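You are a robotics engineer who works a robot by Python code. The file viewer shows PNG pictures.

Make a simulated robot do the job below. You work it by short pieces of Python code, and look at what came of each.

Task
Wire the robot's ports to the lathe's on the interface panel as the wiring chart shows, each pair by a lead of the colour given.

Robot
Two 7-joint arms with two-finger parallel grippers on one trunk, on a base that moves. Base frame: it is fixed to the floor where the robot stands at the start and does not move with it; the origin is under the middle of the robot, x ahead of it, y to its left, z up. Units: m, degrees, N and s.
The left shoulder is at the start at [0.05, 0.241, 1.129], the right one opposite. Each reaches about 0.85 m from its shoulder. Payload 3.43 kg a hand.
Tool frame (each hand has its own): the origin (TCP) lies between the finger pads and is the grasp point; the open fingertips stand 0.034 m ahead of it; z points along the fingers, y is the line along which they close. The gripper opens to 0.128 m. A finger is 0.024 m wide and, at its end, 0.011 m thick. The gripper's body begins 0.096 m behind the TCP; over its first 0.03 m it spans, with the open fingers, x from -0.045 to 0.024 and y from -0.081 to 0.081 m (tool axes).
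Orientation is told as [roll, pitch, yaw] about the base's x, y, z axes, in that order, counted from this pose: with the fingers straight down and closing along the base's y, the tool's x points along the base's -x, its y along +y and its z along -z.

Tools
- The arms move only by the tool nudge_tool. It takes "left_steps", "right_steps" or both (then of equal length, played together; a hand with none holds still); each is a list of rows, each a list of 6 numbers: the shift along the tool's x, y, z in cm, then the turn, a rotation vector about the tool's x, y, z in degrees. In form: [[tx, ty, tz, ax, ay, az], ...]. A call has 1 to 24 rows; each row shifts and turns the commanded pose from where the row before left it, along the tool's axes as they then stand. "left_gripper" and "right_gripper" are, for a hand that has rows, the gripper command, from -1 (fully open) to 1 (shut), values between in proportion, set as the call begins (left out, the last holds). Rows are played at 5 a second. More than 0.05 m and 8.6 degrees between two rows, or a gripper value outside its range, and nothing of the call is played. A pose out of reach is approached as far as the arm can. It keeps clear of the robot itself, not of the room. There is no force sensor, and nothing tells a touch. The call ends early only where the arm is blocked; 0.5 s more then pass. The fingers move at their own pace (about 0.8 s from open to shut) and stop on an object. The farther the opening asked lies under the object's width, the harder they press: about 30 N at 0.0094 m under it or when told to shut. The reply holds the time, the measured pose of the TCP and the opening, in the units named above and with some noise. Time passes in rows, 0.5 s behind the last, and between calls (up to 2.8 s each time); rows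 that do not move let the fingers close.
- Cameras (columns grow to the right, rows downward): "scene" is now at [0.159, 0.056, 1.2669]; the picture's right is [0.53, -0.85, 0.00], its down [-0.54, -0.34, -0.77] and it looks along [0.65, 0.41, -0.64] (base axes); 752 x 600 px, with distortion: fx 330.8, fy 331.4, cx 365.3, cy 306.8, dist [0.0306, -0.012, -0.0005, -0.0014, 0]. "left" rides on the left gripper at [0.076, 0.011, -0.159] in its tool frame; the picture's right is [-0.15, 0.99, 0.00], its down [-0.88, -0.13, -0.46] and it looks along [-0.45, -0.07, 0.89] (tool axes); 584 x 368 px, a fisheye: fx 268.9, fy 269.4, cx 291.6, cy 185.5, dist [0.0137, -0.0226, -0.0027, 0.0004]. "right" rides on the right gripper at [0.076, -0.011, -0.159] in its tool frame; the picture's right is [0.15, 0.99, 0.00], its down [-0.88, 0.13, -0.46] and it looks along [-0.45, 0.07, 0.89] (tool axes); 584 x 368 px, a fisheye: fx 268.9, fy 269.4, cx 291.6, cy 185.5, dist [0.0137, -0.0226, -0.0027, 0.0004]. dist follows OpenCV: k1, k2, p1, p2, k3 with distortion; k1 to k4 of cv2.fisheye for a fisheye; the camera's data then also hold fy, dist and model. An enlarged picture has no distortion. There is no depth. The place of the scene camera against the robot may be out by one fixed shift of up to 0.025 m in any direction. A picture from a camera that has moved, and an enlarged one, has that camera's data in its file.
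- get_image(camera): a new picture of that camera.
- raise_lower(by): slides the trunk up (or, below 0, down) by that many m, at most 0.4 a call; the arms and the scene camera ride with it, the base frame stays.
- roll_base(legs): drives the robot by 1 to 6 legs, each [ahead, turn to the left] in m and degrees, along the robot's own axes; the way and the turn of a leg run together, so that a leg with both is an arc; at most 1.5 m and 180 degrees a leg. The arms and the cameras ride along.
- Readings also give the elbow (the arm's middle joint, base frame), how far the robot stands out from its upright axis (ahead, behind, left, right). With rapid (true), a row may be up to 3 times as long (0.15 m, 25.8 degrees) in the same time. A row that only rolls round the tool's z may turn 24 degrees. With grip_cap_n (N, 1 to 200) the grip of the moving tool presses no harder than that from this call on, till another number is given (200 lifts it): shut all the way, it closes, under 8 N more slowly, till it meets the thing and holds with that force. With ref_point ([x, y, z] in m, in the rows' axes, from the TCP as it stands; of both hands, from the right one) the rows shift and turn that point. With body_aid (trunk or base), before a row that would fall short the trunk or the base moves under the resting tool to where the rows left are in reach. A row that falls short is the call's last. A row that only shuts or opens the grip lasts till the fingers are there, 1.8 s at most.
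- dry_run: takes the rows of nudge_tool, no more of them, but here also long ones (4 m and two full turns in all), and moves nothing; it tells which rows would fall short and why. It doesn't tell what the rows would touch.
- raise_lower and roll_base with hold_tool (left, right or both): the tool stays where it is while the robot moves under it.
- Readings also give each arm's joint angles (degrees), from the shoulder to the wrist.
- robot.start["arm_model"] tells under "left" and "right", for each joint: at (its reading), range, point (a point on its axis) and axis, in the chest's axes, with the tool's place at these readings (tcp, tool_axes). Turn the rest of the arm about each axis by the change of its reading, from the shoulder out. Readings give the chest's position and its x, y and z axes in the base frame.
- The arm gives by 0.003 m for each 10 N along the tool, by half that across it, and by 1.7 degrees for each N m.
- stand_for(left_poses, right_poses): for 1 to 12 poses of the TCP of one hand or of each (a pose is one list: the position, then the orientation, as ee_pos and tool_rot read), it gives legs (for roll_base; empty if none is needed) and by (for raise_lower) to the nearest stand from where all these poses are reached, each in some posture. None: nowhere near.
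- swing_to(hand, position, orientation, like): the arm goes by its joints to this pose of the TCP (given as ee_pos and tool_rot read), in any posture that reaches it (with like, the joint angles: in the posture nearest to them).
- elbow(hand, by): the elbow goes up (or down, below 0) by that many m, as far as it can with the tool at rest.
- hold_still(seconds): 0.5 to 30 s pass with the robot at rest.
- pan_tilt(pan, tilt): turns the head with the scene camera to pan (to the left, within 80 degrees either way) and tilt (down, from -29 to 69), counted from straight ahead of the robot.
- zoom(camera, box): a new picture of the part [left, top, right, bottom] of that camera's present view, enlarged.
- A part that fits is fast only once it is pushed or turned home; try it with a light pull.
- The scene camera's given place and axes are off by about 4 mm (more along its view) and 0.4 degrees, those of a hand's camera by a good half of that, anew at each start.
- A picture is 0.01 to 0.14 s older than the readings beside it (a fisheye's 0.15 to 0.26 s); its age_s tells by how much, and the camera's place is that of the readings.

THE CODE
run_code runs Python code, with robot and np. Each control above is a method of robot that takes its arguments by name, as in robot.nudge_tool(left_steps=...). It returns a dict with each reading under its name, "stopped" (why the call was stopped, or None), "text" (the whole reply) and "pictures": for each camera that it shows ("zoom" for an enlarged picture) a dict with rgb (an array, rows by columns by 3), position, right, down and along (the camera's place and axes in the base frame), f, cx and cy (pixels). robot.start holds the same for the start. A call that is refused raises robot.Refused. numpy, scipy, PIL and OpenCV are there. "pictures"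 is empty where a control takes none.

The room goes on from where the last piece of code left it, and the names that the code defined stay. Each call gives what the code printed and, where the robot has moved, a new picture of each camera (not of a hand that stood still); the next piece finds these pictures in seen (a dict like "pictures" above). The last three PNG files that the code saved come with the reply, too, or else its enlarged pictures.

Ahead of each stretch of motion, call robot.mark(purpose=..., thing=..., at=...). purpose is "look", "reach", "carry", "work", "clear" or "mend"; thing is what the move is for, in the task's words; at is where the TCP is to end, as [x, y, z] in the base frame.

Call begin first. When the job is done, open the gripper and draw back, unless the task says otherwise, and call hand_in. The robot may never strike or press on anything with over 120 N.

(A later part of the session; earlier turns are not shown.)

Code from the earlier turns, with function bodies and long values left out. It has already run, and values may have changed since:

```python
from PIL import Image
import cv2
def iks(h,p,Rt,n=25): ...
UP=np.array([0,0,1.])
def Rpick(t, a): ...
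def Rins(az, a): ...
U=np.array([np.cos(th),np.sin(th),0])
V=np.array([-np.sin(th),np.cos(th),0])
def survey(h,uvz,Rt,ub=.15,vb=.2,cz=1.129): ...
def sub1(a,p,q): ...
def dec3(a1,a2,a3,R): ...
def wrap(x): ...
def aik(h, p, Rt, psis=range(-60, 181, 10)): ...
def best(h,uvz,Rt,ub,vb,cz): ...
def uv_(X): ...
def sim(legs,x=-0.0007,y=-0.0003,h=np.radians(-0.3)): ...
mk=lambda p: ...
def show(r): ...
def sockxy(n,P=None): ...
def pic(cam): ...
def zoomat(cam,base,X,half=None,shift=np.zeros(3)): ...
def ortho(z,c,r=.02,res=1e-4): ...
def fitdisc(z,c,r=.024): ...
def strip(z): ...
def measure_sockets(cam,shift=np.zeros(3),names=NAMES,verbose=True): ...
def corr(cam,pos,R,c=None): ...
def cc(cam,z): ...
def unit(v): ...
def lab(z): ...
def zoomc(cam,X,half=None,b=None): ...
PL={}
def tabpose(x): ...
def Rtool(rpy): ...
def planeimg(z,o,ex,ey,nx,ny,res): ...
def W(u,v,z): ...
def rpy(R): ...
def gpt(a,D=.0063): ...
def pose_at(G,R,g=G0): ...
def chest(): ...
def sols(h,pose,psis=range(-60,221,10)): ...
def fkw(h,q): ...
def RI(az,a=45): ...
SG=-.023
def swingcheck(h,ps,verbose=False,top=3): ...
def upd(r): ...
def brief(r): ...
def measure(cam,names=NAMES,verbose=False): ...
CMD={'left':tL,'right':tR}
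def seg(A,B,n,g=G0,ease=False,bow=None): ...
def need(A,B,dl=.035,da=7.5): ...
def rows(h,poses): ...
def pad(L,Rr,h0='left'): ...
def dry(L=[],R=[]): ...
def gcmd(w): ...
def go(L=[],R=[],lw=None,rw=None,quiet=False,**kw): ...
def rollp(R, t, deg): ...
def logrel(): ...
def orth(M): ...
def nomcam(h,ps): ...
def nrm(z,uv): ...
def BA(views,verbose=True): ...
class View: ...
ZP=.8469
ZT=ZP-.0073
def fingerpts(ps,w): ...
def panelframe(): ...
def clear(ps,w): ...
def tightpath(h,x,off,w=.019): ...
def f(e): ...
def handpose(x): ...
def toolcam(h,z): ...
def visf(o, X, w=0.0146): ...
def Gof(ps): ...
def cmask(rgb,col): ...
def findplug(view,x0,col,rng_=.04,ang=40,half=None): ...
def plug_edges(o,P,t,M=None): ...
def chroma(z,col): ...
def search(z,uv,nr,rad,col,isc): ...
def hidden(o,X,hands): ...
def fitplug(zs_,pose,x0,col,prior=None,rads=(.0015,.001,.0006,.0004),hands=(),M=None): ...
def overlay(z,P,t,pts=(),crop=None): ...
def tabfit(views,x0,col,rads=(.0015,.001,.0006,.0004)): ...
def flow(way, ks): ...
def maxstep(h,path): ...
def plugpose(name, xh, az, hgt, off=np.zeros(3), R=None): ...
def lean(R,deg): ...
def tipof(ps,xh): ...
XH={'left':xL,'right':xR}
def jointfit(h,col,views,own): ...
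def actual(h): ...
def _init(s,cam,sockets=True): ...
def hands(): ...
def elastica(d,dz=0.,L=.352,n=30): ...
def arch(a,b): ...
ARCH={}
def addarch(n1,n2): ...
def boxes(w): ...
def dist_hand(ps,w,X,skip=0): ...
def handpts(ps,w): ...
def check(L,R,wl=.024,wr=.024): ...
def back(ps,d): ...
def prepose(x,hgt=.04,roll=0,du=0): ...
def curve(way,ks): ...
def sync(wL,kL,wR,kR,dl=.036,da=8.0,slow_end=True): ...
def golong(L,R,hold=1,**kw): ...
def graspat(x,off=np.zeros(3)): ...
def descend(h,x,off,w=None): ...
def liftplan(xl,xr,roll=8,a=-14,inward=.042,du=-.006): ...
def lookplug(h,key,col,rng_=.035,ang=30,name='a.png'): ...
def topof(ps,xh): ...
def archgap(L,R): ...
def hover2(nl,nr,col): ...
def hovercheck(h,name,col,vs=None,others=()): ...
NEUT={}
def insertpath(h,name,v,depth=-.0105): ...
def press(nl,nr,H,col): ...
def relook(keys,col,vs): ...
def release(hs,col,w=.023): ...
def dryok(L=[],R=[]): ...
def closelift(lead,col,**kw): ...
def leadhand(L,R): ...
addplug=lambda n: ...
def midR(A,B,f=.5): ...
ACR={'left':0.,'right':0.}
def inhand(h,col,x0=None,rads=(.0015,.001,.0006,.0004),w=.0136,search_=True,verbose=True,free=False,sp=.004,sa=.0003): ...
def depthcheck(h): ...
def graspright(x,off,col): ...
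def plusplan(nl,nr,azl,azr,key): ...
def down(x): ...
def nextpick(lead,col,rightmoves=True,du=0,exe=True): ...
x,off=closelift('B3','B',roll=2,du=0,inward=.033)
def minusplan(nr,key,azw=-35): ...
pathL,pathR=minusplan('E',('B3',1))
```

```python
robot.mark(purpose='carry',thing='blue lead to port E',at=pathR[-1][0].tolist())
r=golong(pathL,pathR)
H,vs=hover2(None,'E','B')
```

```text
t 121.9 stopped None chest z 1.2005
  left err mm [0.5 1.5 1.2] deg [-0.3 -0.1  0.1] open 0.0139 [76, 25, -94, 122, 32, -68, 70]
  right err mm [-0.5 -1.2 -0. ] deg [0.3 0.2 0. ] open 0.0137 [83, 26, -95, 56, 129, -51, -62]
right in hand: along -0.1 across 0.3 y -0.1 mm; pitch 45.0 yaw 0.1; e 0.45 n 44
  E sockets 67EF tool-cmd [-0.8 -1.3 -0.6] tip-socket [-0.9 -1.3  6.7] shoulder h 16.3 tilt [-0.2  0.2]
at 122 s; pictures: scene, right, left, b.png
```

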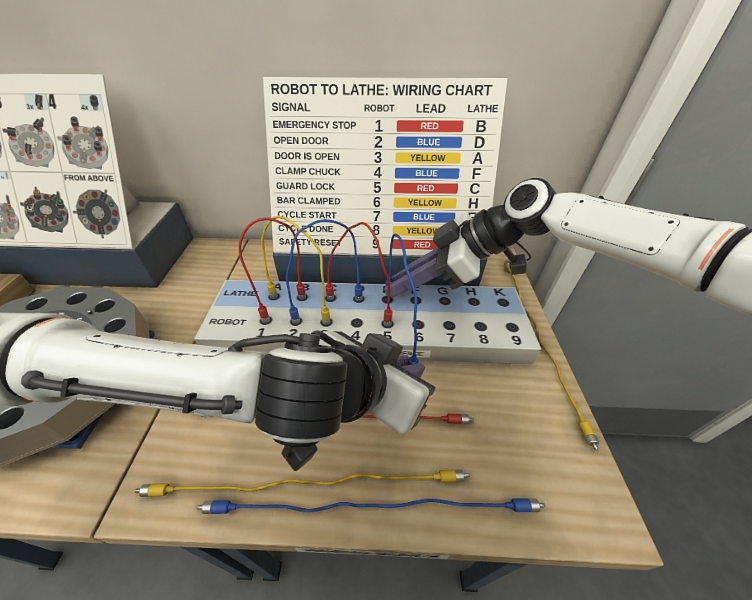

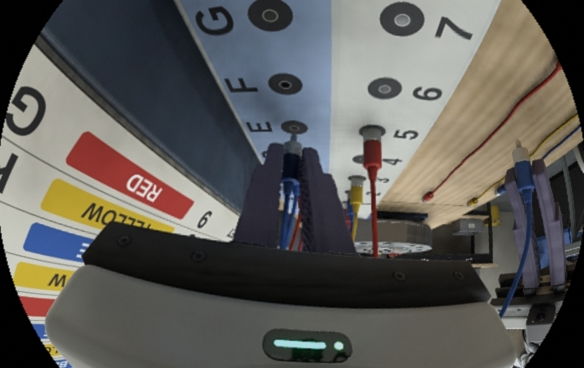

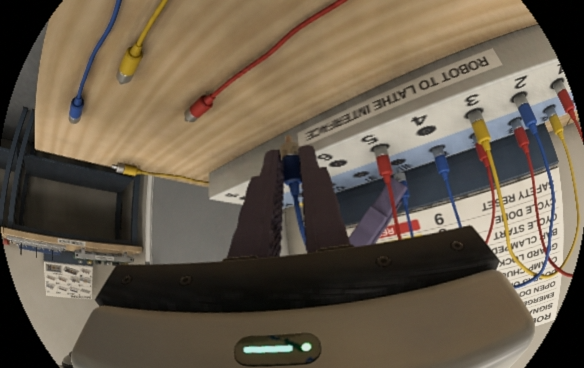

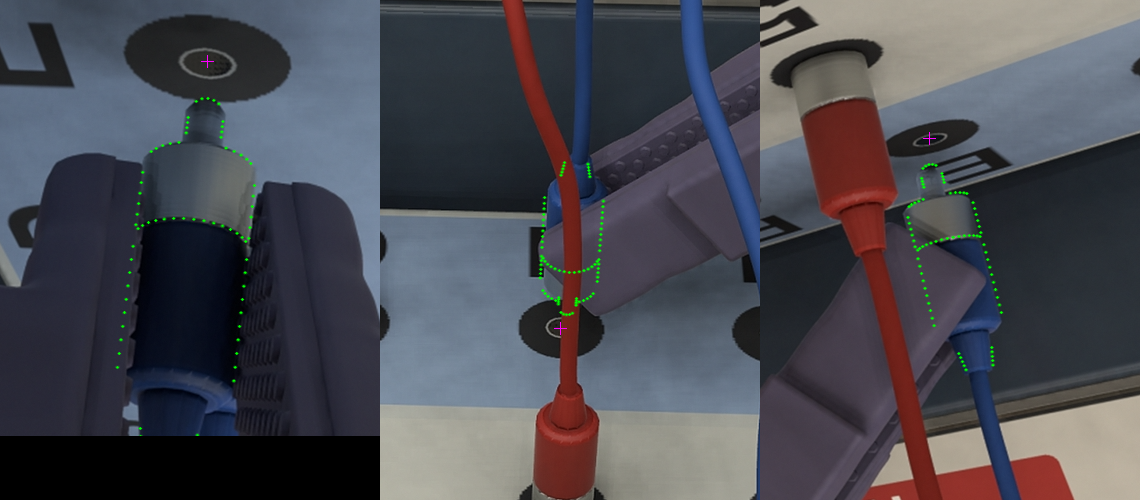

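```python
H2,vs=press(None,'E',H,'B');addplug('E')
def secondplan(nl,az,waitR):
    B=(NEUT['right'][0]+.0012*UP,NEUT['right'][1]);g=uv_(Gof(B));vL=sockxy(nl)@V;w=uv_(Gof(waitR))
    hovL=plugpose(nl,XH['left'],az,.017)
    wL=[CMD['left'],pose_at(W(.72,vL+.03,.945),RI(az-4)),pose_at(W(.772,vL+.002,.94),RI(az)),hovL]
    wR=[B,back(B,.05),pose_at(W(.80,g[1]-.17,.965),RI(80,52)),pose_at(W(.5*(.8+w[0]),min(g[1]-.24,w[1]),.965),Rpick(-V,-15)),waitR]
    pathL,pathR=sync(wL,[3,10,15,18],wR,[0,3,8,13,18])
    sv=dict(CMD);CMD.update(right=B);check(pathL,pathR,.0146,.023);CMD.update(sv)
    print([max([int(x[0]) for x in sols('left',p) if x[2][5]<0],default=None) for p in pathL[::2]],[max([int(x[0]) for x in sols('right',p) if x[2][5]<0],default=None) for p in pathR[::2]])
    return pathL,pathR
pathL,pathR=secondplan('7',-25,pose_at(W(.53,-.06,.94),Rpick(-V,5)))
```

```text
t 124.1 stopped None chest z 1.2003
  right err mm [0.1 0.  8.4] deg [ 0.8 -0.   0.3] open 0.0137 [80, 24, -94, 54, 128, -50, -64]
right in hand: along -0.5 across 0.3 y -0.1 mm; pitch 44.9 yaw 0.1; e 0.28 n 31
  E sockets 67FG tool-cmd [-0.5 -0.3  9.1] tip-socket [ 0.2  0.7 -9.8] shoulder h -0.2 tilt [0.2 0.5]
arch L [106, 106, 99, 93, 89, 85, 82, 81, 78, 73, 61, 52, 47, 44, 42, 40]
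arch R [11, 27, 56, 83, 114, 148, 180, 208, 230, 250, 267, 281, 285, 284, 285, 286]
hands [113, 129, 124, 116, 113, 110, 105, 108, 122, 127, 108, 92, 84, 84, 85, 82]
table/panel [69.1 24.1] [70.5 25.6] steps (np.float64(1.6), np.float64(1.1)) (np.float64(3.5), np.float64(5.8))
[22, 24, 30, 36, 33, 29, 27, 26] [49, 50, 46, 43, 39, 33, 26, 14]
at 124 s; pictures: scene, right, b.png
```

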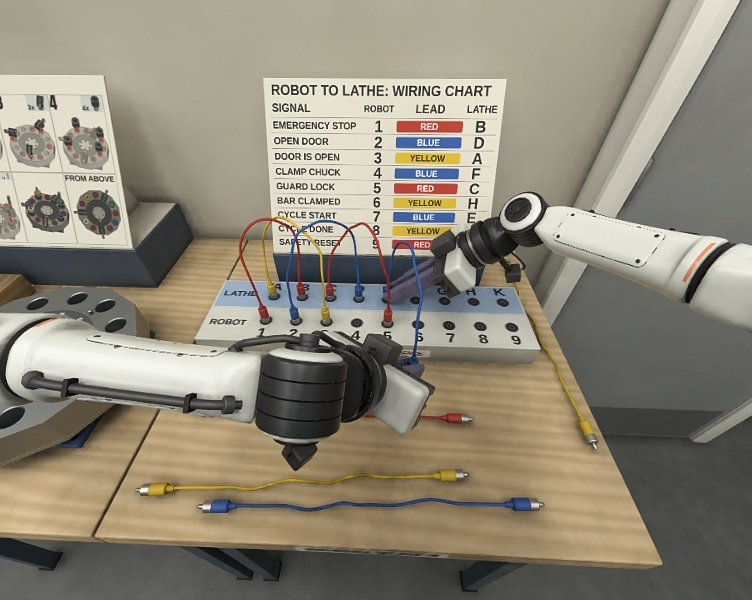

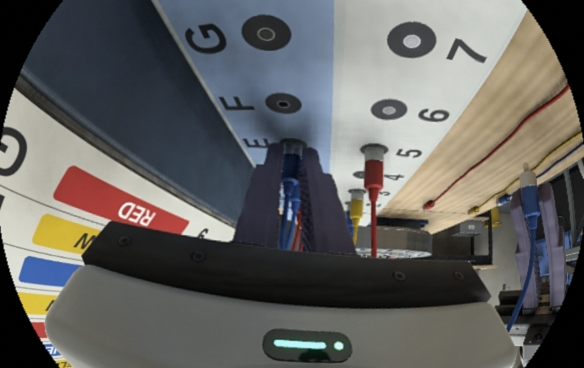

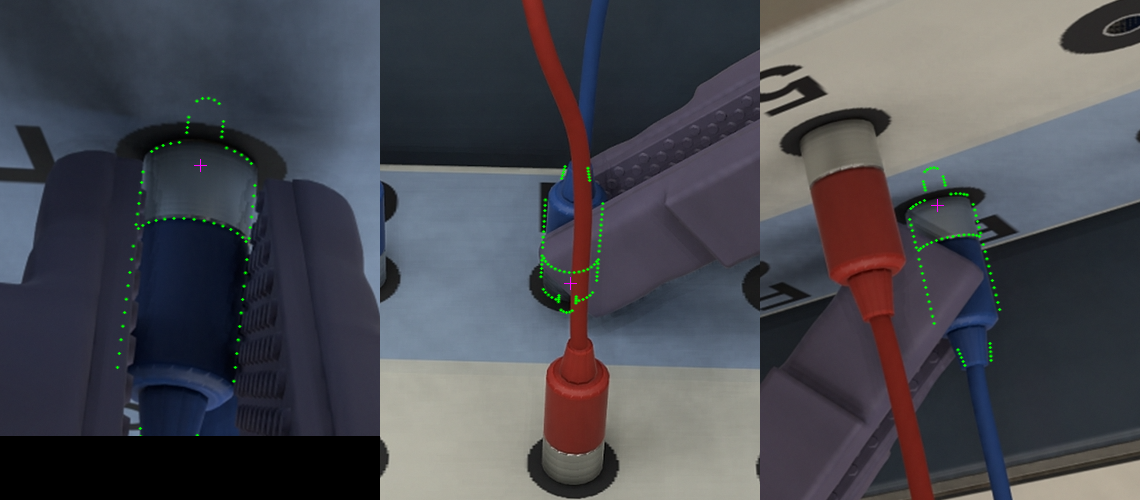

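```python
pathL,pathR=secondplan('7',-25,pose_at(W(.56,-.065,.94),Rpick(-V,5)))
release(['right'],'B')
if dryok(pathL,pathR):
    robot.mark(purpose='carry',thing='blue lead to port 7',at=pathL[-1][0].tolist())
    r=golong(pathL,pathR)
    H,vs=hover2('7',None,'B')
```

```text
arch L [106, 106, 98, 93, 88, 84, 82, 81, 77, 68, 55, 48, 45, 42, 40]
arch R [11, 28, 58, 85, 118, 152, 185, 215, 238, 259, 274, 278, 278, 276, 274]
hands [113, 130, 124, 115, 113, 109, 107, 113, 129, 126, 103, 88, 79, 77, 77]
table/panel [69.1 24.1] [70.9 25.9] steps (np.float64(1.8), np.float64(1.2)) (np.float64(3.5), np.float64(6.5))
[22, 25, 30, 36, 33, 28, 26, 26] [49, 50, 46, 43, 39, 33, 26, 17]
t 125.0 stopped None chest z 1.1997
  right err mm [-0.6 -0.1 -2.7] deg [-0.1  0.3 -0. ] open 0.0137 [81, 24, -94, 55, 127, -50, -62]
t 126.1 stopped None chest z 1.1999
  right err mm [ 0.6 -1.   0.4] deg [-0.1  0.3 -0. ] open 0.0226 [81, 24, -94, 55, 127, -50, -62]
t 129.5 stopped None chest z 1.1992
  left err mm [-1.3 -0.1 -0.8] deg [-0.1 -0.4 -0.1] open 0.0139 [76, 4, -91, 87, 36, -65, 67]
  right err mm [-0.1 -0.6 -0.2] deg [ 0.2 -0.1 -0.2] open 0.0226 [108, 66, -109, 127, 92, -88, -28]
left in hand: along 0.9 across -0.2 y -0.0 mm; pitch 44.8 yaw -0.2; e 0.96 n 48
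  7 sockets 46789FK tool-cmd [-0.8 -0.2  0.3] tip-socket [-1.1 -0.7  8.1] shoulder h 17.7 tilt [-0.1 -0. ]
at 130 s; pictures: scene, right, left, a.png
```

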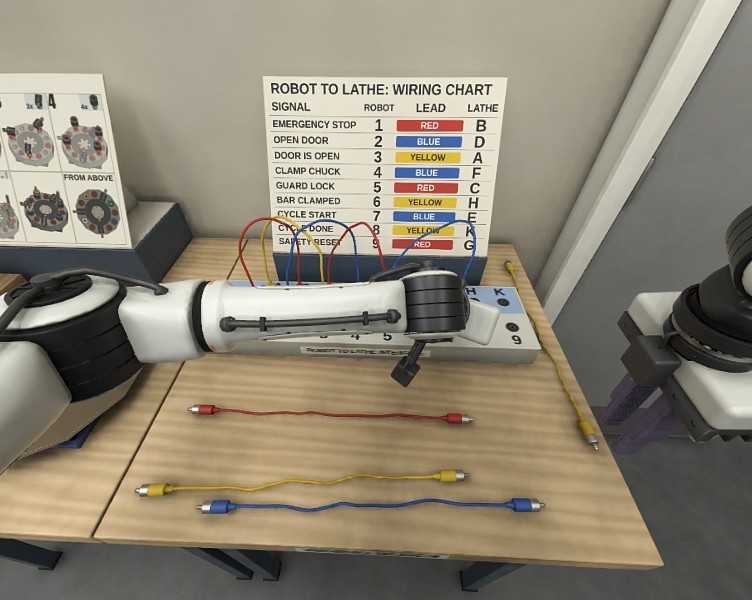

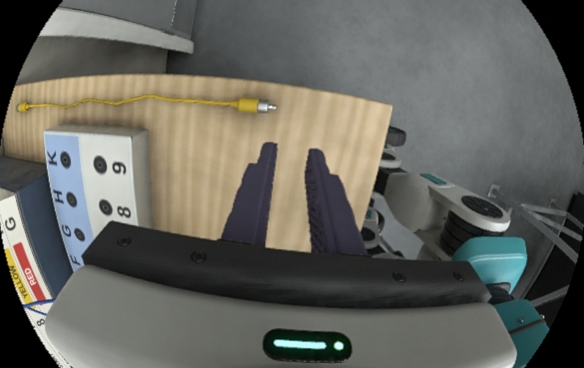

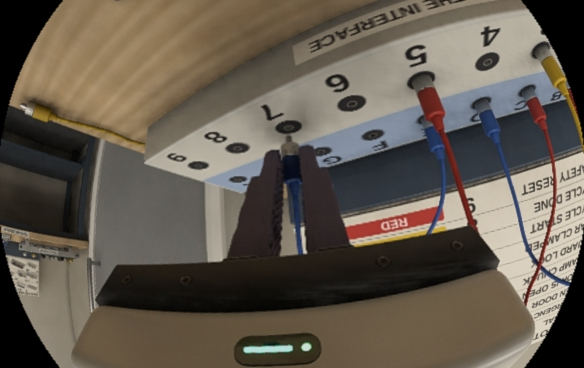

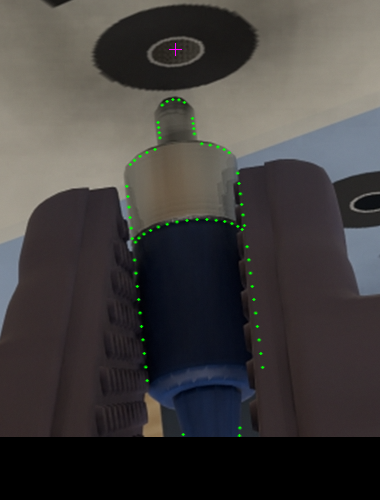

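```python
H2,vs=press('7',None,H,'B');ARCH.pop('E');addarch('7','E')
relook([('B1',0),('B1',1)],'B',vs);relook([('Y2',0),('Y2',1)],'Y',vs)
z=vs.zoom(W(.51,.42,.845),70)
im=planeimg(z,W(.56,.54,ZT+.002),-V,-U,800,440,2.5e-4).copy()
P,t=tabpose(PL['B1',0]);G=P+SG*t
for sg in(1,-1):
    for yy in(.0115,.0225):
        Q=[G+sg*yy*np.cross(UP,t)+s*t for s in(-.006,.006)]
        cv2.line(im,*[(int((.54-q@V)/2.5e-4),int((.56-q@U)/2.5e-4)) for q in Q],(255,0,255),1)
Image.fromarray(im).save('c.png')
```

```text
t 131.7 stopped None chest z 1.1989
  left err mm [-0.8 -0.4 10.7] deg [-0.1 -1.2 -0.1] open 0.0139 [74, 4, -92, 86, 33, -63, 68]
left in hand: along 0.8 across -0.2 y -0.1 mm; pitch 44.9 yaw -0.3; e 0.57 n 34
  7 sockets 4689FK tool-cmd [ 0.1 -0.7 10.5] tip-socket [ 0.7 -0.4 -9.5] shoulder h 0.1 tilt [ 0.7 -0.2]
('B1', 0) [0.487 0.434 0.847] moved [-1.01   0.225  0.001] 0.38 75
('B1', 1) [0.505 0.004 0.847] moved [-0.631  0.134  0.003] 0.52 79
('Y2', 0) [0.504 0.523 0.847] moved [-0.756  0.393  0.002] 0.37 79
('Y2', 1) [0.537 0.094 0.847] moved [-0.45   0.023  0.001] 0.48 80
at 132 s; pictures: scene, left, a.png, c.png
```

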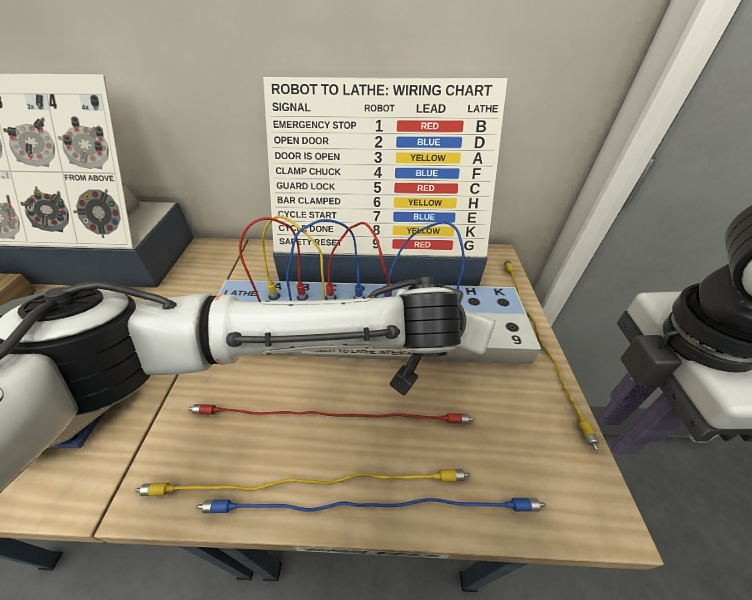

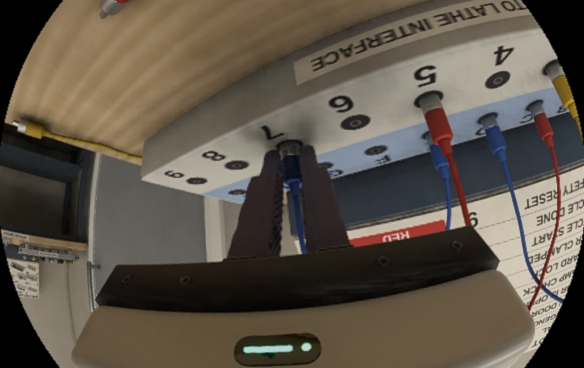

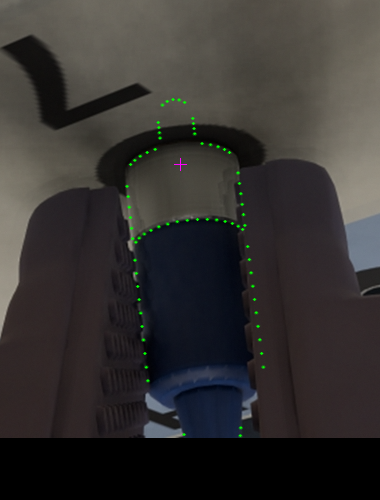

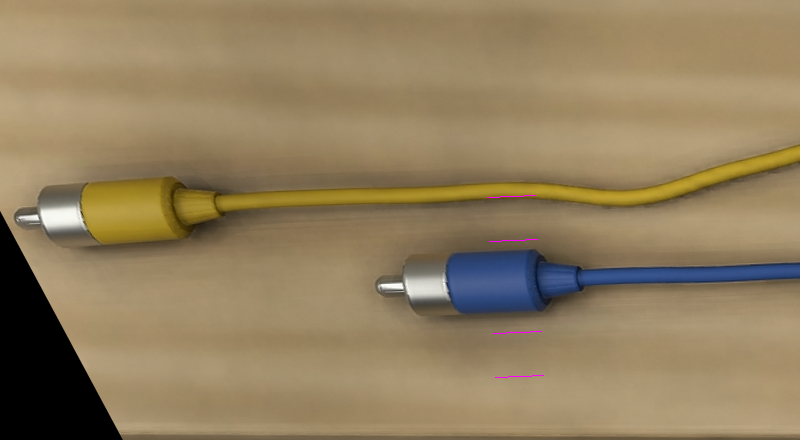

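```python
release(['left'],'B')
_=nextpick('B1','B',rightmoves=False,du=-.002,exe=False)
P,t=tabpose(PL['B1',1]);print(max([int(x[0]) for x in sols('right',pose_at(P+.011*t+(.94-ZP)*UP,Rpick(t,5))) if x[2][5]<0],default=None))
```

```text
t 132.6 stopped None chest z 1.1994
  left err mm [ 0.2 -0.1 -0.5] deg [ 0.2 -0.  -0.1] open 0.0139 [75, 3, -92, 85, 34, -64, 66]
t 133.5 stopped None chest z 1.1997
  left err mm [-0.3  0.1  1.2] deg [ 0.1  0.1 -0.3] open 0.0224 [75, 4, -92, 85, 35, -64, 66]
arch L [12, 29, 59, 67, 75, 89, 107, 127, 134, 139, 144, 149, 156, 166, 178, 189, 199, 199, 199, 199, 199]
arch R [189, 189, 190, 191, 192, 193, 194, 195, 197, 200, 203, 206, 207, 207, 207, 207, 207, 207, 207, 207, 207]
hands [76, 77, 82, 91, 101, 111, 119, 126, 122, 116, 113, 105, 106, 107, 109, 114, 119, 120, 120, 121, 121]
table/panel [ 0.5 25.9] [ 95.6 140.9] steps (np.float64(3.2), np.float64(7.8)) (np.float64(1.2), np.float64(0.3))
[27, 33, 37, 36, 34, 31, 26, 20, 18, 19, 18]
5
at 133 s; pictures: scene, left
```

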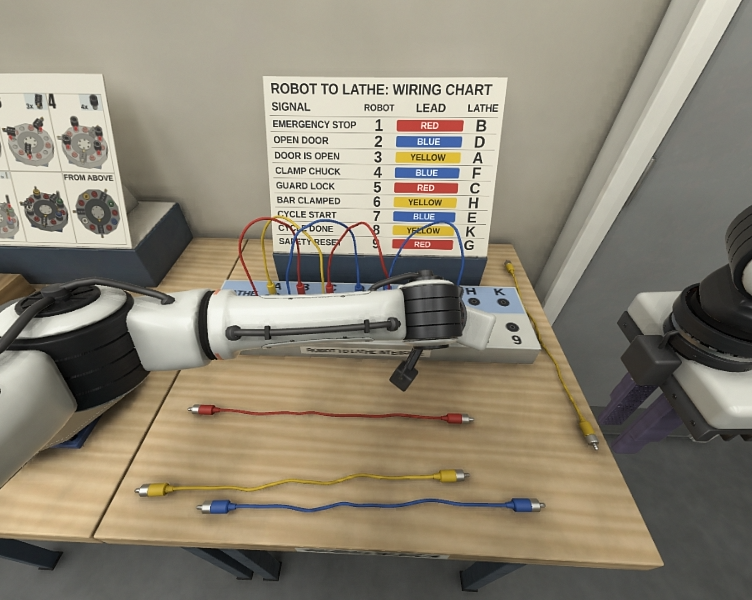

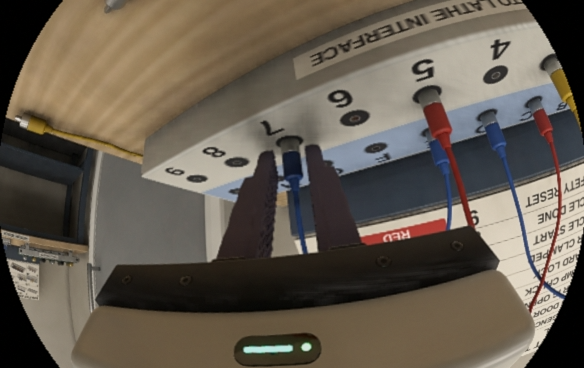

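```python
pathL=_[0];check(pathL,[])
if dryok(pathL):
    robot.mark(purpose='reach',thing='blue lead, left plug',at=pathL[-1][0].tolist())
    r=golong(pathL,[])
    ACR['left']=0;depthcheck('left')
    xx,z=inhand('left','B',w=.023,free=True);Image.fromarray(overlay(z,*handpose(xx))).save('a.png')
    pL,pR=liftplan(PL['B1',0],PL['B1',1],roll=-3,du=.003,inward=.032);print(dryok(pL,pR))
    print([max([int(x[0]) for x in sols('left',p) if x[2][5]<0],default=None) for p in pL[::2]],[max([int(x[0]) for x in sols('right',p) if x[2][5]<0],default=None) for p in pR[::2]])
```

```text
arch L [12, 29, 59, 67, 75, 89, 107, 127, 134, 139, 144, 149, 156, 166, 178, 189, 199, 199, 199, 199, 199]
arch R [189, 189, 189, 189, 189, 189, 189, 189, 189, 189, 189, 189, 189, 189, 189, 189, 189, 189, 189, 189, 189]
hands [76, 78, 88, 104, 120, 135, 148, 159, 160, 160, 161, 161, 163, 169, 171, 175, 178, 179, 179, 180, 180]
table/panel [ 0.5 25.9] [ 95.6 140.9] steps (np.float64(3.2), np.float64(7.8)) (np.float64(0.0), np.float64(0.0))
t 137.9 stopped None chest z 1.2053
  left err mm [0.2 0.4 0.3] deg [ 0.  -0.1 -0. ] open 0.0224 [92, 6, -125, 111, 92, -100, 16]
left across by sockets () 0.5, by reading 0.2
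left in hand: along -0.7 across 0.0 y 2.4 mm; pitch 45.0 yaw 0.2; e 0.57 n 78
True
[20, 20, 13, 9, 8] [16, 14, 16, 21, 19]
at 138 s; pictures: scene, left, a.png
```

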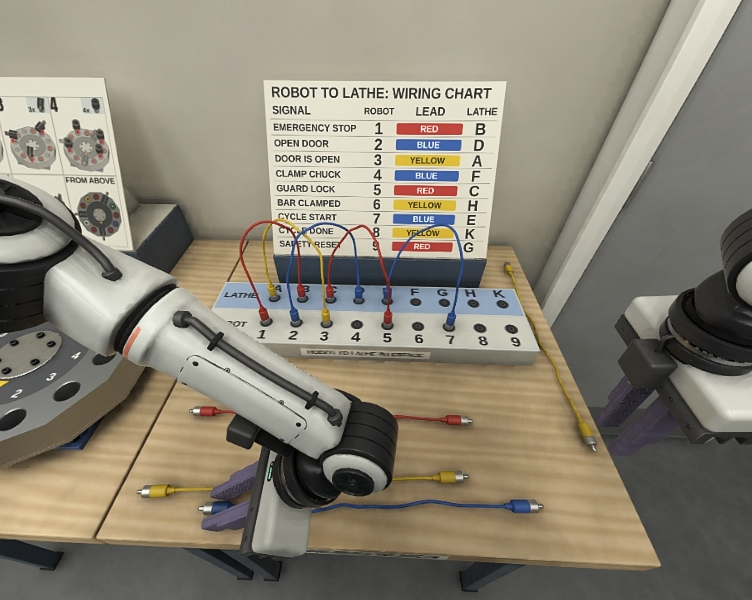

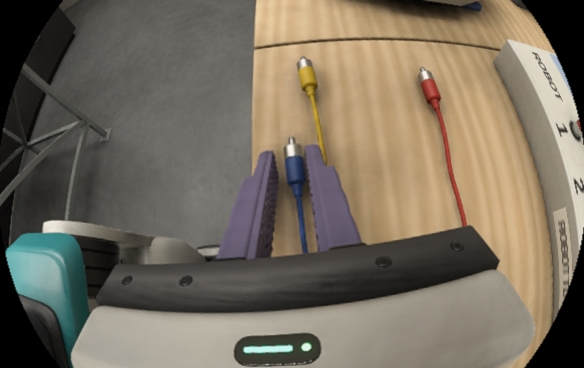

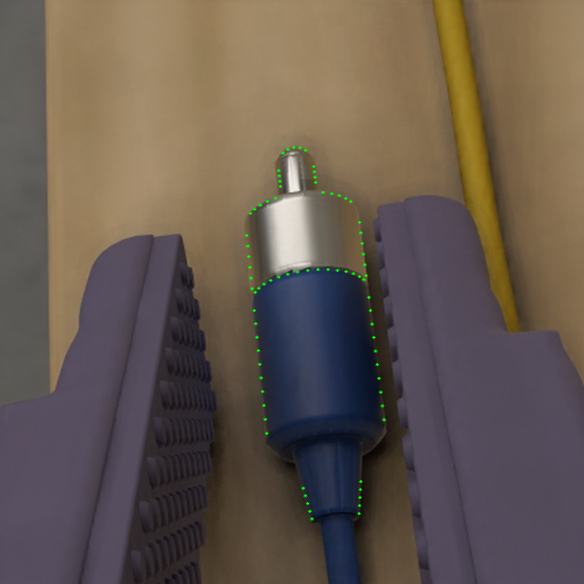

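```python
x,off=closelift('B1','B',roll=-3,du=.003,inward=.032)
```

```text
t 138.7 stopped None chest z 1.2053
  left err mm [0.2 0.4 0.3] deg [ 0.  -0.1 -0. ] open 0.0137 [92, 6, -125, 111, 92, -100, 16]
left in hand: along -0.3 across 0.1 y 0.2 mm; pitch 45.0 yaw -0.1; e 0.42 n 47
arch L [197, 195, 194, 193, 191, 190, 189, 189, 189, 189]
arch R [189, 187, 172, 165, 165, 169, 175, 180, 184, 191]
hands [190, 203, 184, 158, 149, 154, 154, 145, 132, 105]
table/panel [ 14.2 133.7] [ 41. 121.] steps (np.float64(1.5), np.float64(7.8)) (np.float64(2.4), np.float64(7.0))
t 141.2 stopped None chest z 1.1985
  left err mm [0.3 0.6 0.8] deg [-0.2  0.1  0.1] open 0.0137 [99, 63, -110, 135, 91, -66, -19]
  right err mm [ 0.4 -2.9 -0.4] deg [ 0.1  0.  -0.4] open 0.0226 [99, 7, -122, 115, 98, -102, 14]
('B1', 1) [0.504 0.001 0.847] yaw -90.2 moved [-0.361 -3.134  0.002] e 0.59 n 78 89K off [ 0.591 -1.655 -0.065]
at 141 s; pictures: scene, right, left, b.png, a.png
```

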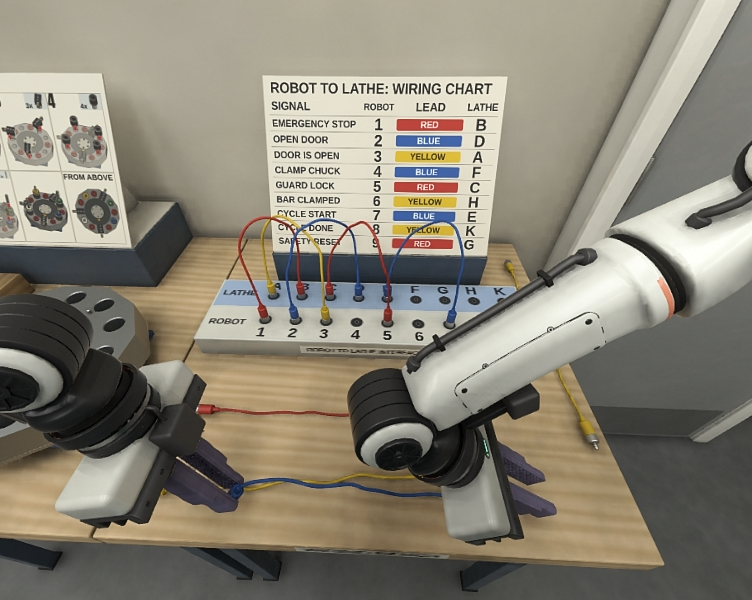

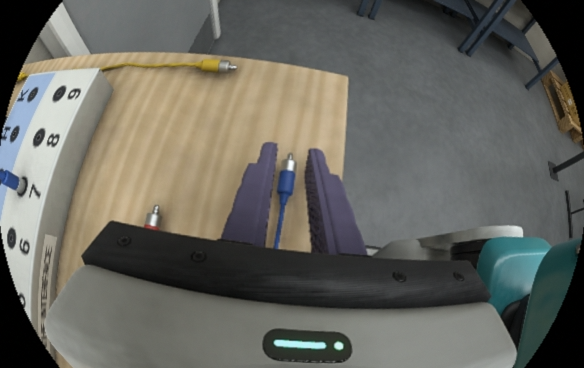

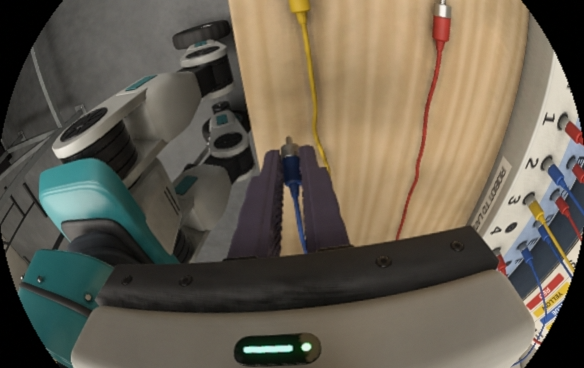

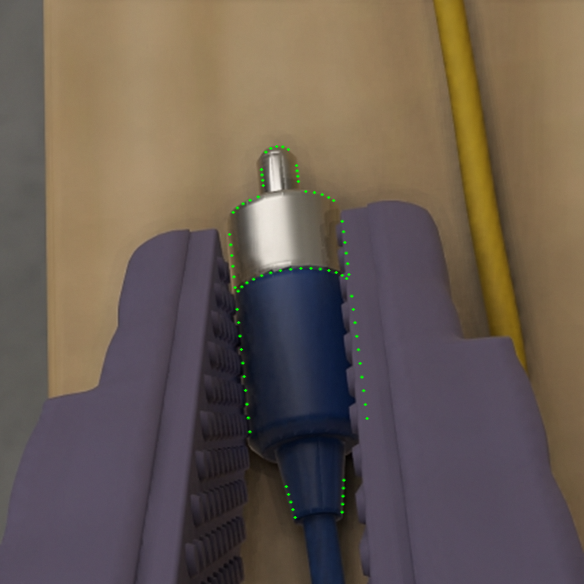

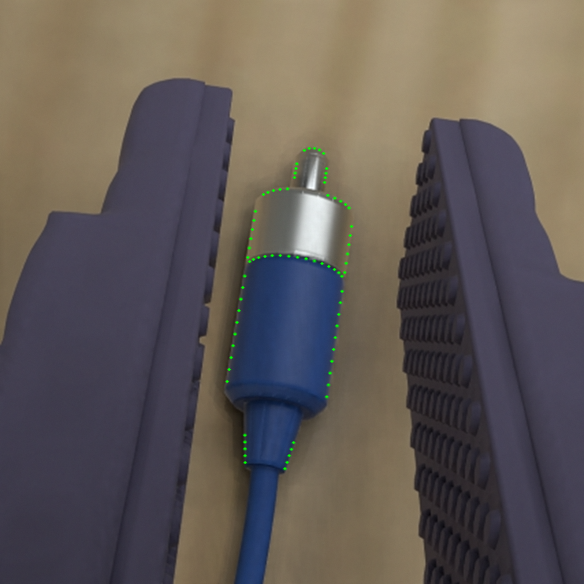

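```python
graspright(x,off,'B')
def plusplan(nl,nr,azl,azr,key,wide=.135):
    hovL=plugpose(nl,XH['left'],azl,.017);hovR=plugpose(nr,XH['right'],azr,.017)
    vL=sockxy(nl)@V;vR=sockxy(nr)@V
    A=CMD['right'];P,t=tabpose(PL[key]);g=uv_(Gof(A))
    wR=[A,pose_at(Gof(A)-.008*t+.022*UP,Rpick(t,38)),pose_at(W(.55*g[0]+.45*.8,.5*g[1]+.5*(vR-wide)+.01,.955),Rpick(-V,-12)),pose_at(W(.80,vR-wide,.985),RI(azr+2)),pose_at(W(.866,vR-.06,.985),RI(azr)),pose_at(W(.85,vR-.008,.96),RI(azr)),hovR]
    A=CMD['left'];gl=uv_(Gof(A));v2=uv_(Gof(wR[2]))[1]+.255
    wL=[A,pose_at(Gof(A)+.006*UP,A[1]),pose_at(W(.55*gl[0]+.45*.70,min(v2,.6*gl[1]+.4*vL),.95),RI(-65,55)),pose_at(W(.695,vL-.035,.985),RI(azl-12)),pose_at(W(.745,vL-.003,.985),RI(azl)),pose_at(W(.772,vL,.96),RI(azl)),hovL]
    ks=[0,2,9,15,19,22,24]
    pathL,pathR=sync(wL,ks,wR,ks);check(pathL,pathR,.0146,.0146);archgap(pathL,pathR);leadhand(pathL,pathR);print(dryok(pathL,pathR))
    return pathL,pathR
pathL,pathR=plusplan('4','F',-15,82,('B1',1))
```

```text
t 142.5 stopped None chest z 1.1984
  right err mm [ 0.5 -2.   1.2] deg [-0.   0.1 -0.1] open 0.0226 [94, 5, -125, 110, 94, -99, 15]
t 143.3 stopped None chest z 1.1984
  right err mm [-0.  -1.   0.5] deg [-0.   0.1  0. ] open 0.0136 [94, 5, -125, 110, 94, -99, 15]
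right across by sockets (9) -0.1, by reading -0.6
right in hand: along 0.8 across -0.2 y -0.1 mm; pitch 44.9 yaw -0.1; e 0.66 n 47
arch L [189, 188, 183, 177, 169, 163, 157, 152, 148, 142, 124, 102, 80, 64, 54, 48, 40, 36, 31, 30]
arch R [186, 183, 171, 155, 137, 123, 115, 112, 106, 84, 70, 68, 69, 63, 61, 65, 52, 39, 26, 18]
hands [114, 141, 176, 213, 233, 249, 254, 240, 229, 220, 213, 208, 205, 201, 193, 176, 142, 112, 99, 95]
table/panel [50.9 22.7] [17.2 23.8] steps (np.float64(2.5), np.float64(7.9)) (np.float64(3.5), np.float64(7.9))
lead to arches ['d0.33', 'd0.32', 'd0.31', 243, 215, 195, 168, 150, 116, 93, 76, 78, 65, 51, 46, 44, 36, 28, 16, 8]
lead to hand bodies ['-', '-', '-', '-', '-', 42, 48, 56, 64, 72, 78, 85, 86, 85, 84, 80, 72, 66, 62, 62]
True
at 143 s; pictures: scene, right, a.png
```

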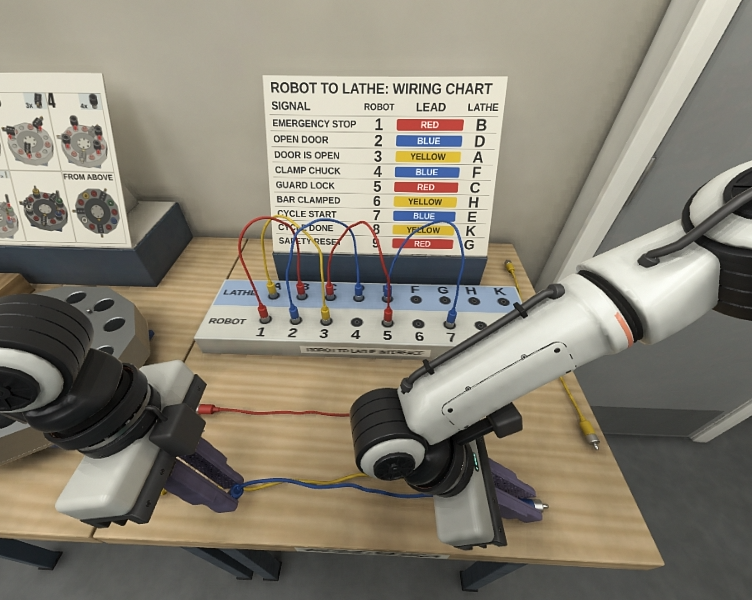

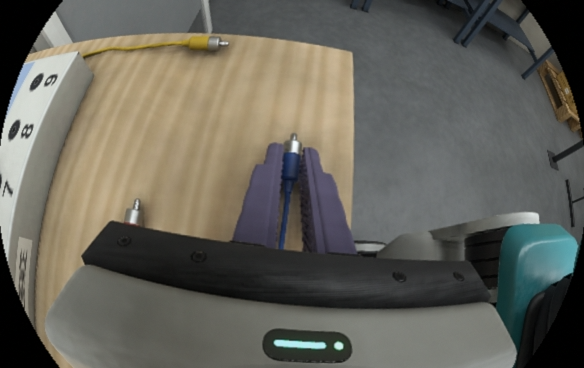

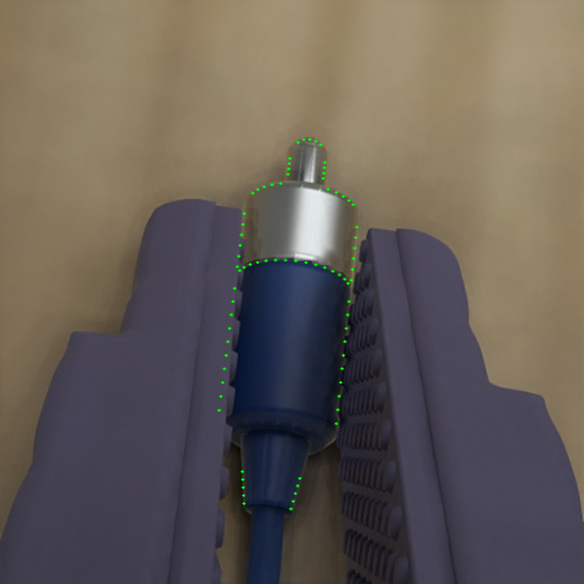

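```python
robot.mark(purpose='carry',thing='blue lead to ports 4 and F',at=pathR[-1][0].tolist())
r=golong(pathL,pathR)
H,vs=hover2('4','F','B')
Image.fromarray(vs.zoom(W(.8,.2,.98),100)['rgb']).save('c.png')
```

```text
t 147.8 stopped None chest z 1.2038
  left err mm [-1.5  1.1 -0.8] deg [-0.2 -0.  -0.1] open 0.0137 [82, 28, -99, 107, 35, -64, 77]
  right err mm [ 1.6 -2.4 -0.5] deg [-0.2 -0.1 -0.1] open 0.0136 [81, 28, -92, 49, 132, -61, -74]
left in hand: along -0.2 across 0.3 y -0.0 mm; pitch 44.8 yaw -0.0; e 0.91 n 45
  4 sockets 4689GK tool-cmd [-0.4  1.2 -0.1] tip-socket [-0.7  1.   7.2] shoulder h 16.8 tilt [-0.2  0. ]
right in hand: along 0.8 across -0.2 y 0.1 mm; pitch 44.8 yaw 0.2; e 0.94 n 41
  F sockets 68FGH tool-cmd [ 1.4 -1.9 -0.2] tip-socket [ 1.2 -2.1  7.1] shoulder h 16.7 tilt [-0.2 -0.3]
at 148 s; pictures: scene, right, left, a.png, b.png, c.png
```

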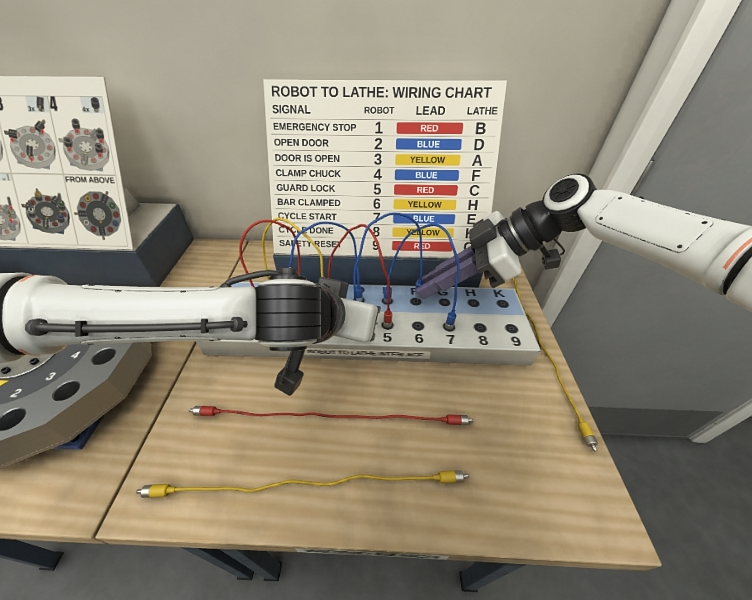

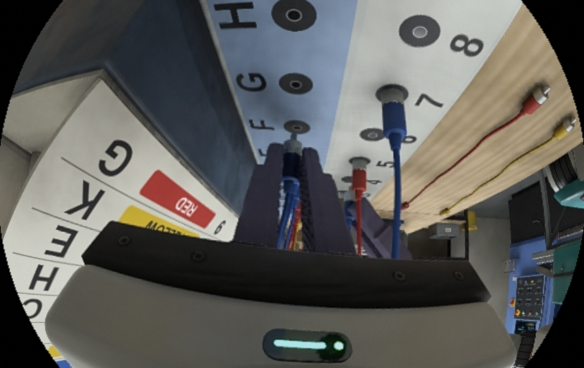

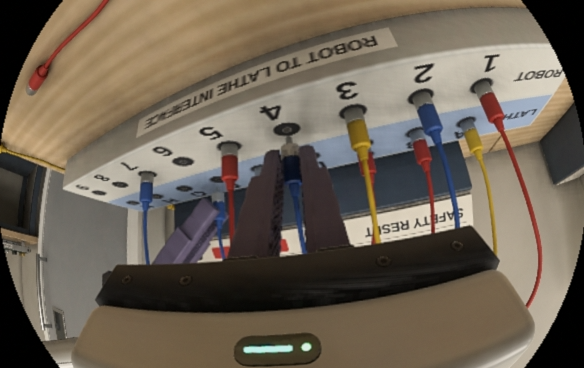

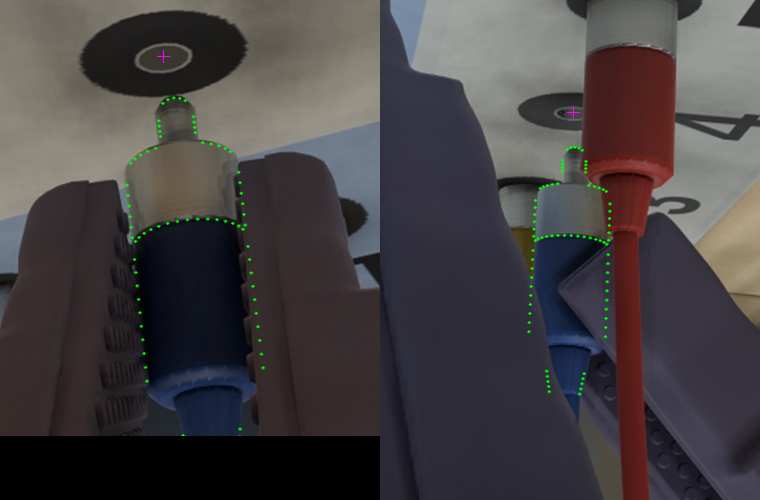

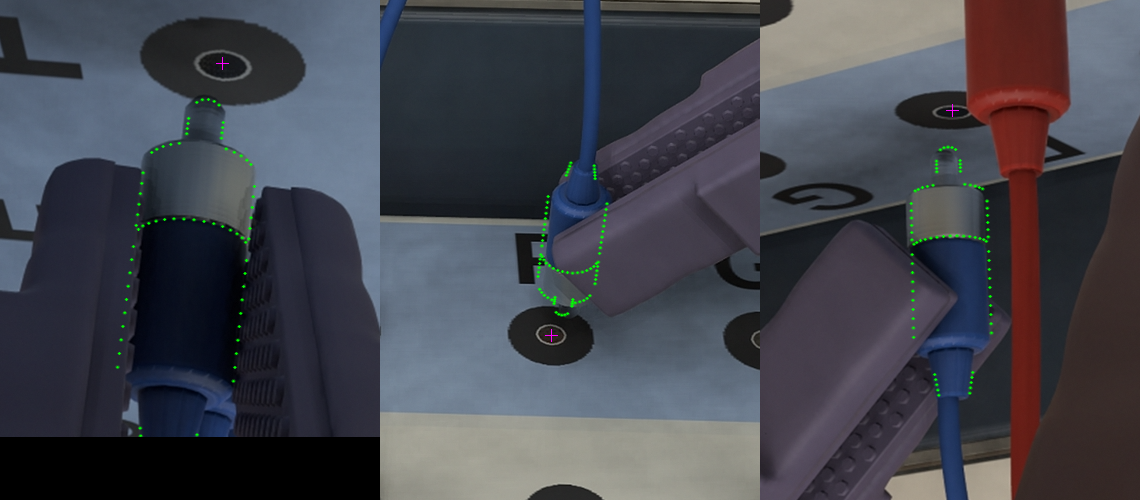

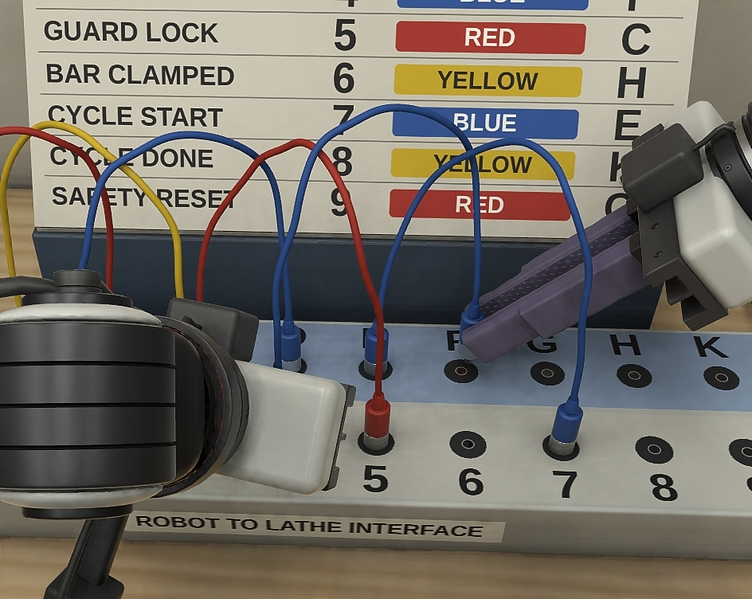

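```python
H2,vs=press('4','F',H,'B');addarch('4','F')
relook([('R5',0),('R5',1)],'R',vs)
```

```text
t 149.9 stopped None chest z 1.2033
  left err mm [-0.3  1.7 10.3] deg [-0.  -0.8  0.1] open 0.0137 [79, 28, -99, 105, 31, -63, 78]
  right err mm [-0.2 -0.7  9.7] deg [ 1.1 -0.5 -0.4] open 0.0136 [78, 28, -90, 48, 132, -60, -77]
left in hand: along -0.3 across 0.3 y 0.0 mm; pitch 44.9 yaw -0.0; e 0.43 n 32
  4 sockets 689GK tool-cmd [ 0.4  0.8 10.1] tip-socket [ 0.6 -0.  -9.5] shoulder h 0.1 tilt [ 0.8 -0.1]
right in hand: along 0.8 across -0.3 y -0.1 mm; pitch 44.9 yaw 0.0; e 0.57 n 35
  F sockets 68GH tool-cmd [ 0.7 -1.1  9.7] tip-socket [-0.1  0.9 -9.7] shoulder h -0.1 tilt [0.7 1.1]
('R5', 0) [0.621 0.502 0.847] moved [-0.623 -0.146 -0.   ] 0.28 79
('R5', 1) [0.619 0.072 0.847] moved [-0.364  0.091 -0.001] 0.34 80
at 150 s; pictures: scene, right, left, a.png, b.png
```

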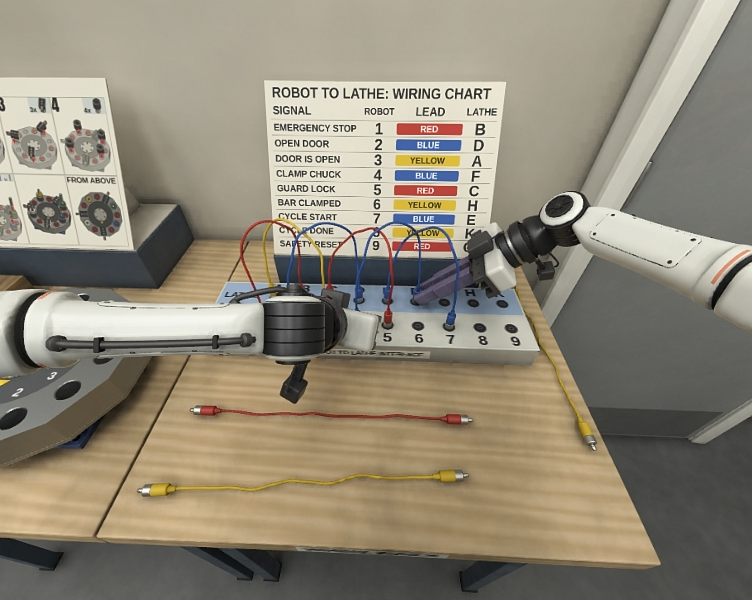

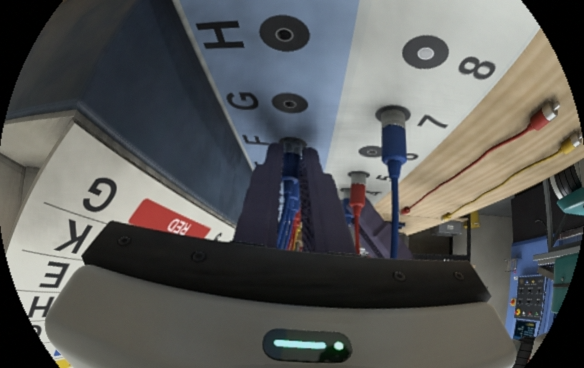

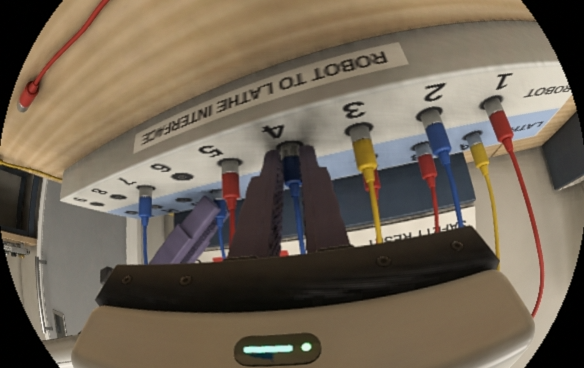

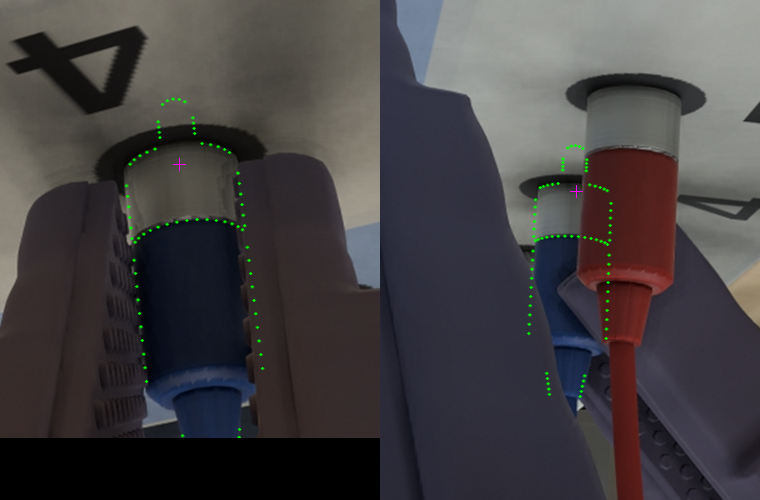

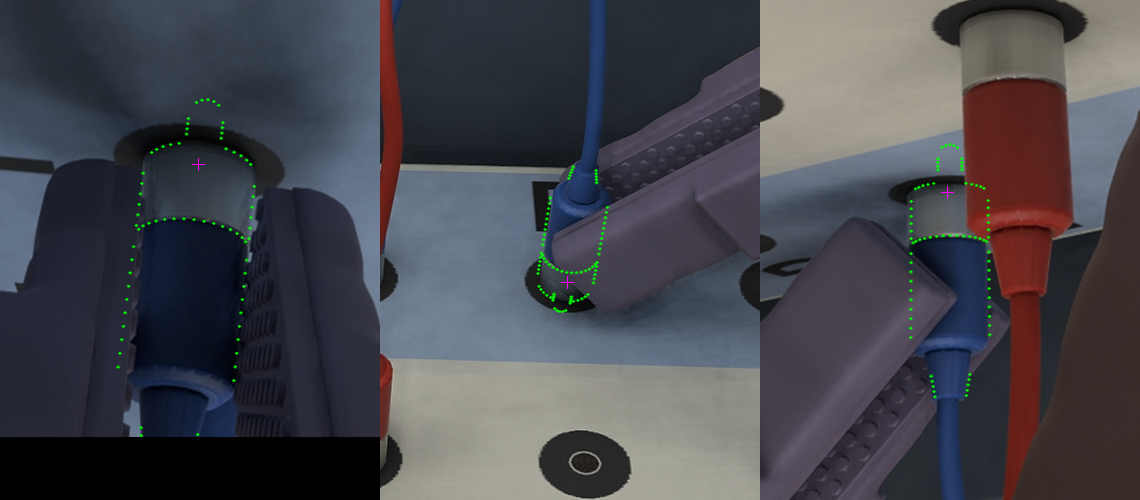

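```python
release(['left','right'],'B')
_=nextpick('R5','R',exe=False)
```

```text
t 150.6 stopped None chest z 1.2025
  left err mm [-0.2  1.  -1.2] deg [-0.   0.6  0.1] open 0.0137 [80, 28, -99, 105, 33, -63, 77]
  right err mm [-0.  -1.1 -0.9] deg [ 0.   0.1 -0.2] open 0.0136 [79, 28, -90, 48, 131, -60, -75]
t 151.6 stopped None chest z 1.2036
  left err mm [ 0.1 -0.4  2.7] deg [-0.  -0.   0.1] open 0.0228 [80, 28, -99, 105, 33, -64, 78]
  right err mm [ 0.4 -2.1  0.3] deg [-0.2 -0.  -0.3] open 0.0227 [79, 28, -90, 49, 131, -60, -75]
arch L [11, 26, 40, 51, 62, 75, 81, 87, 93, 90, 87, 84, 75, 69, 67, 67, 69, 69, 69, 70, 70, 70]
arch R [11, 25, 30, 35, 48, 61, 71, 81, 94, 103, 109, 113, 115, 98, 86, 87, 89, 89, 89, 89, 89, 89]
hands [104, 135, 181, 225, 262, 294, 321, 332, 340, 337, 316, 284, 244, 201, 160, 127, 117, 119, 119, 120, 121, 121]
table/panel [ 0.5 24.7] [70.7 25.7] steps (np.float64(2.3), np.float64(7.9)) (np.float64(3.3), np.float64(6.3))
[34, 25, 24, 27, 31, 29, 24, 21, 17, 16, 17]
at 152 s; pictures: scene, right, left
```

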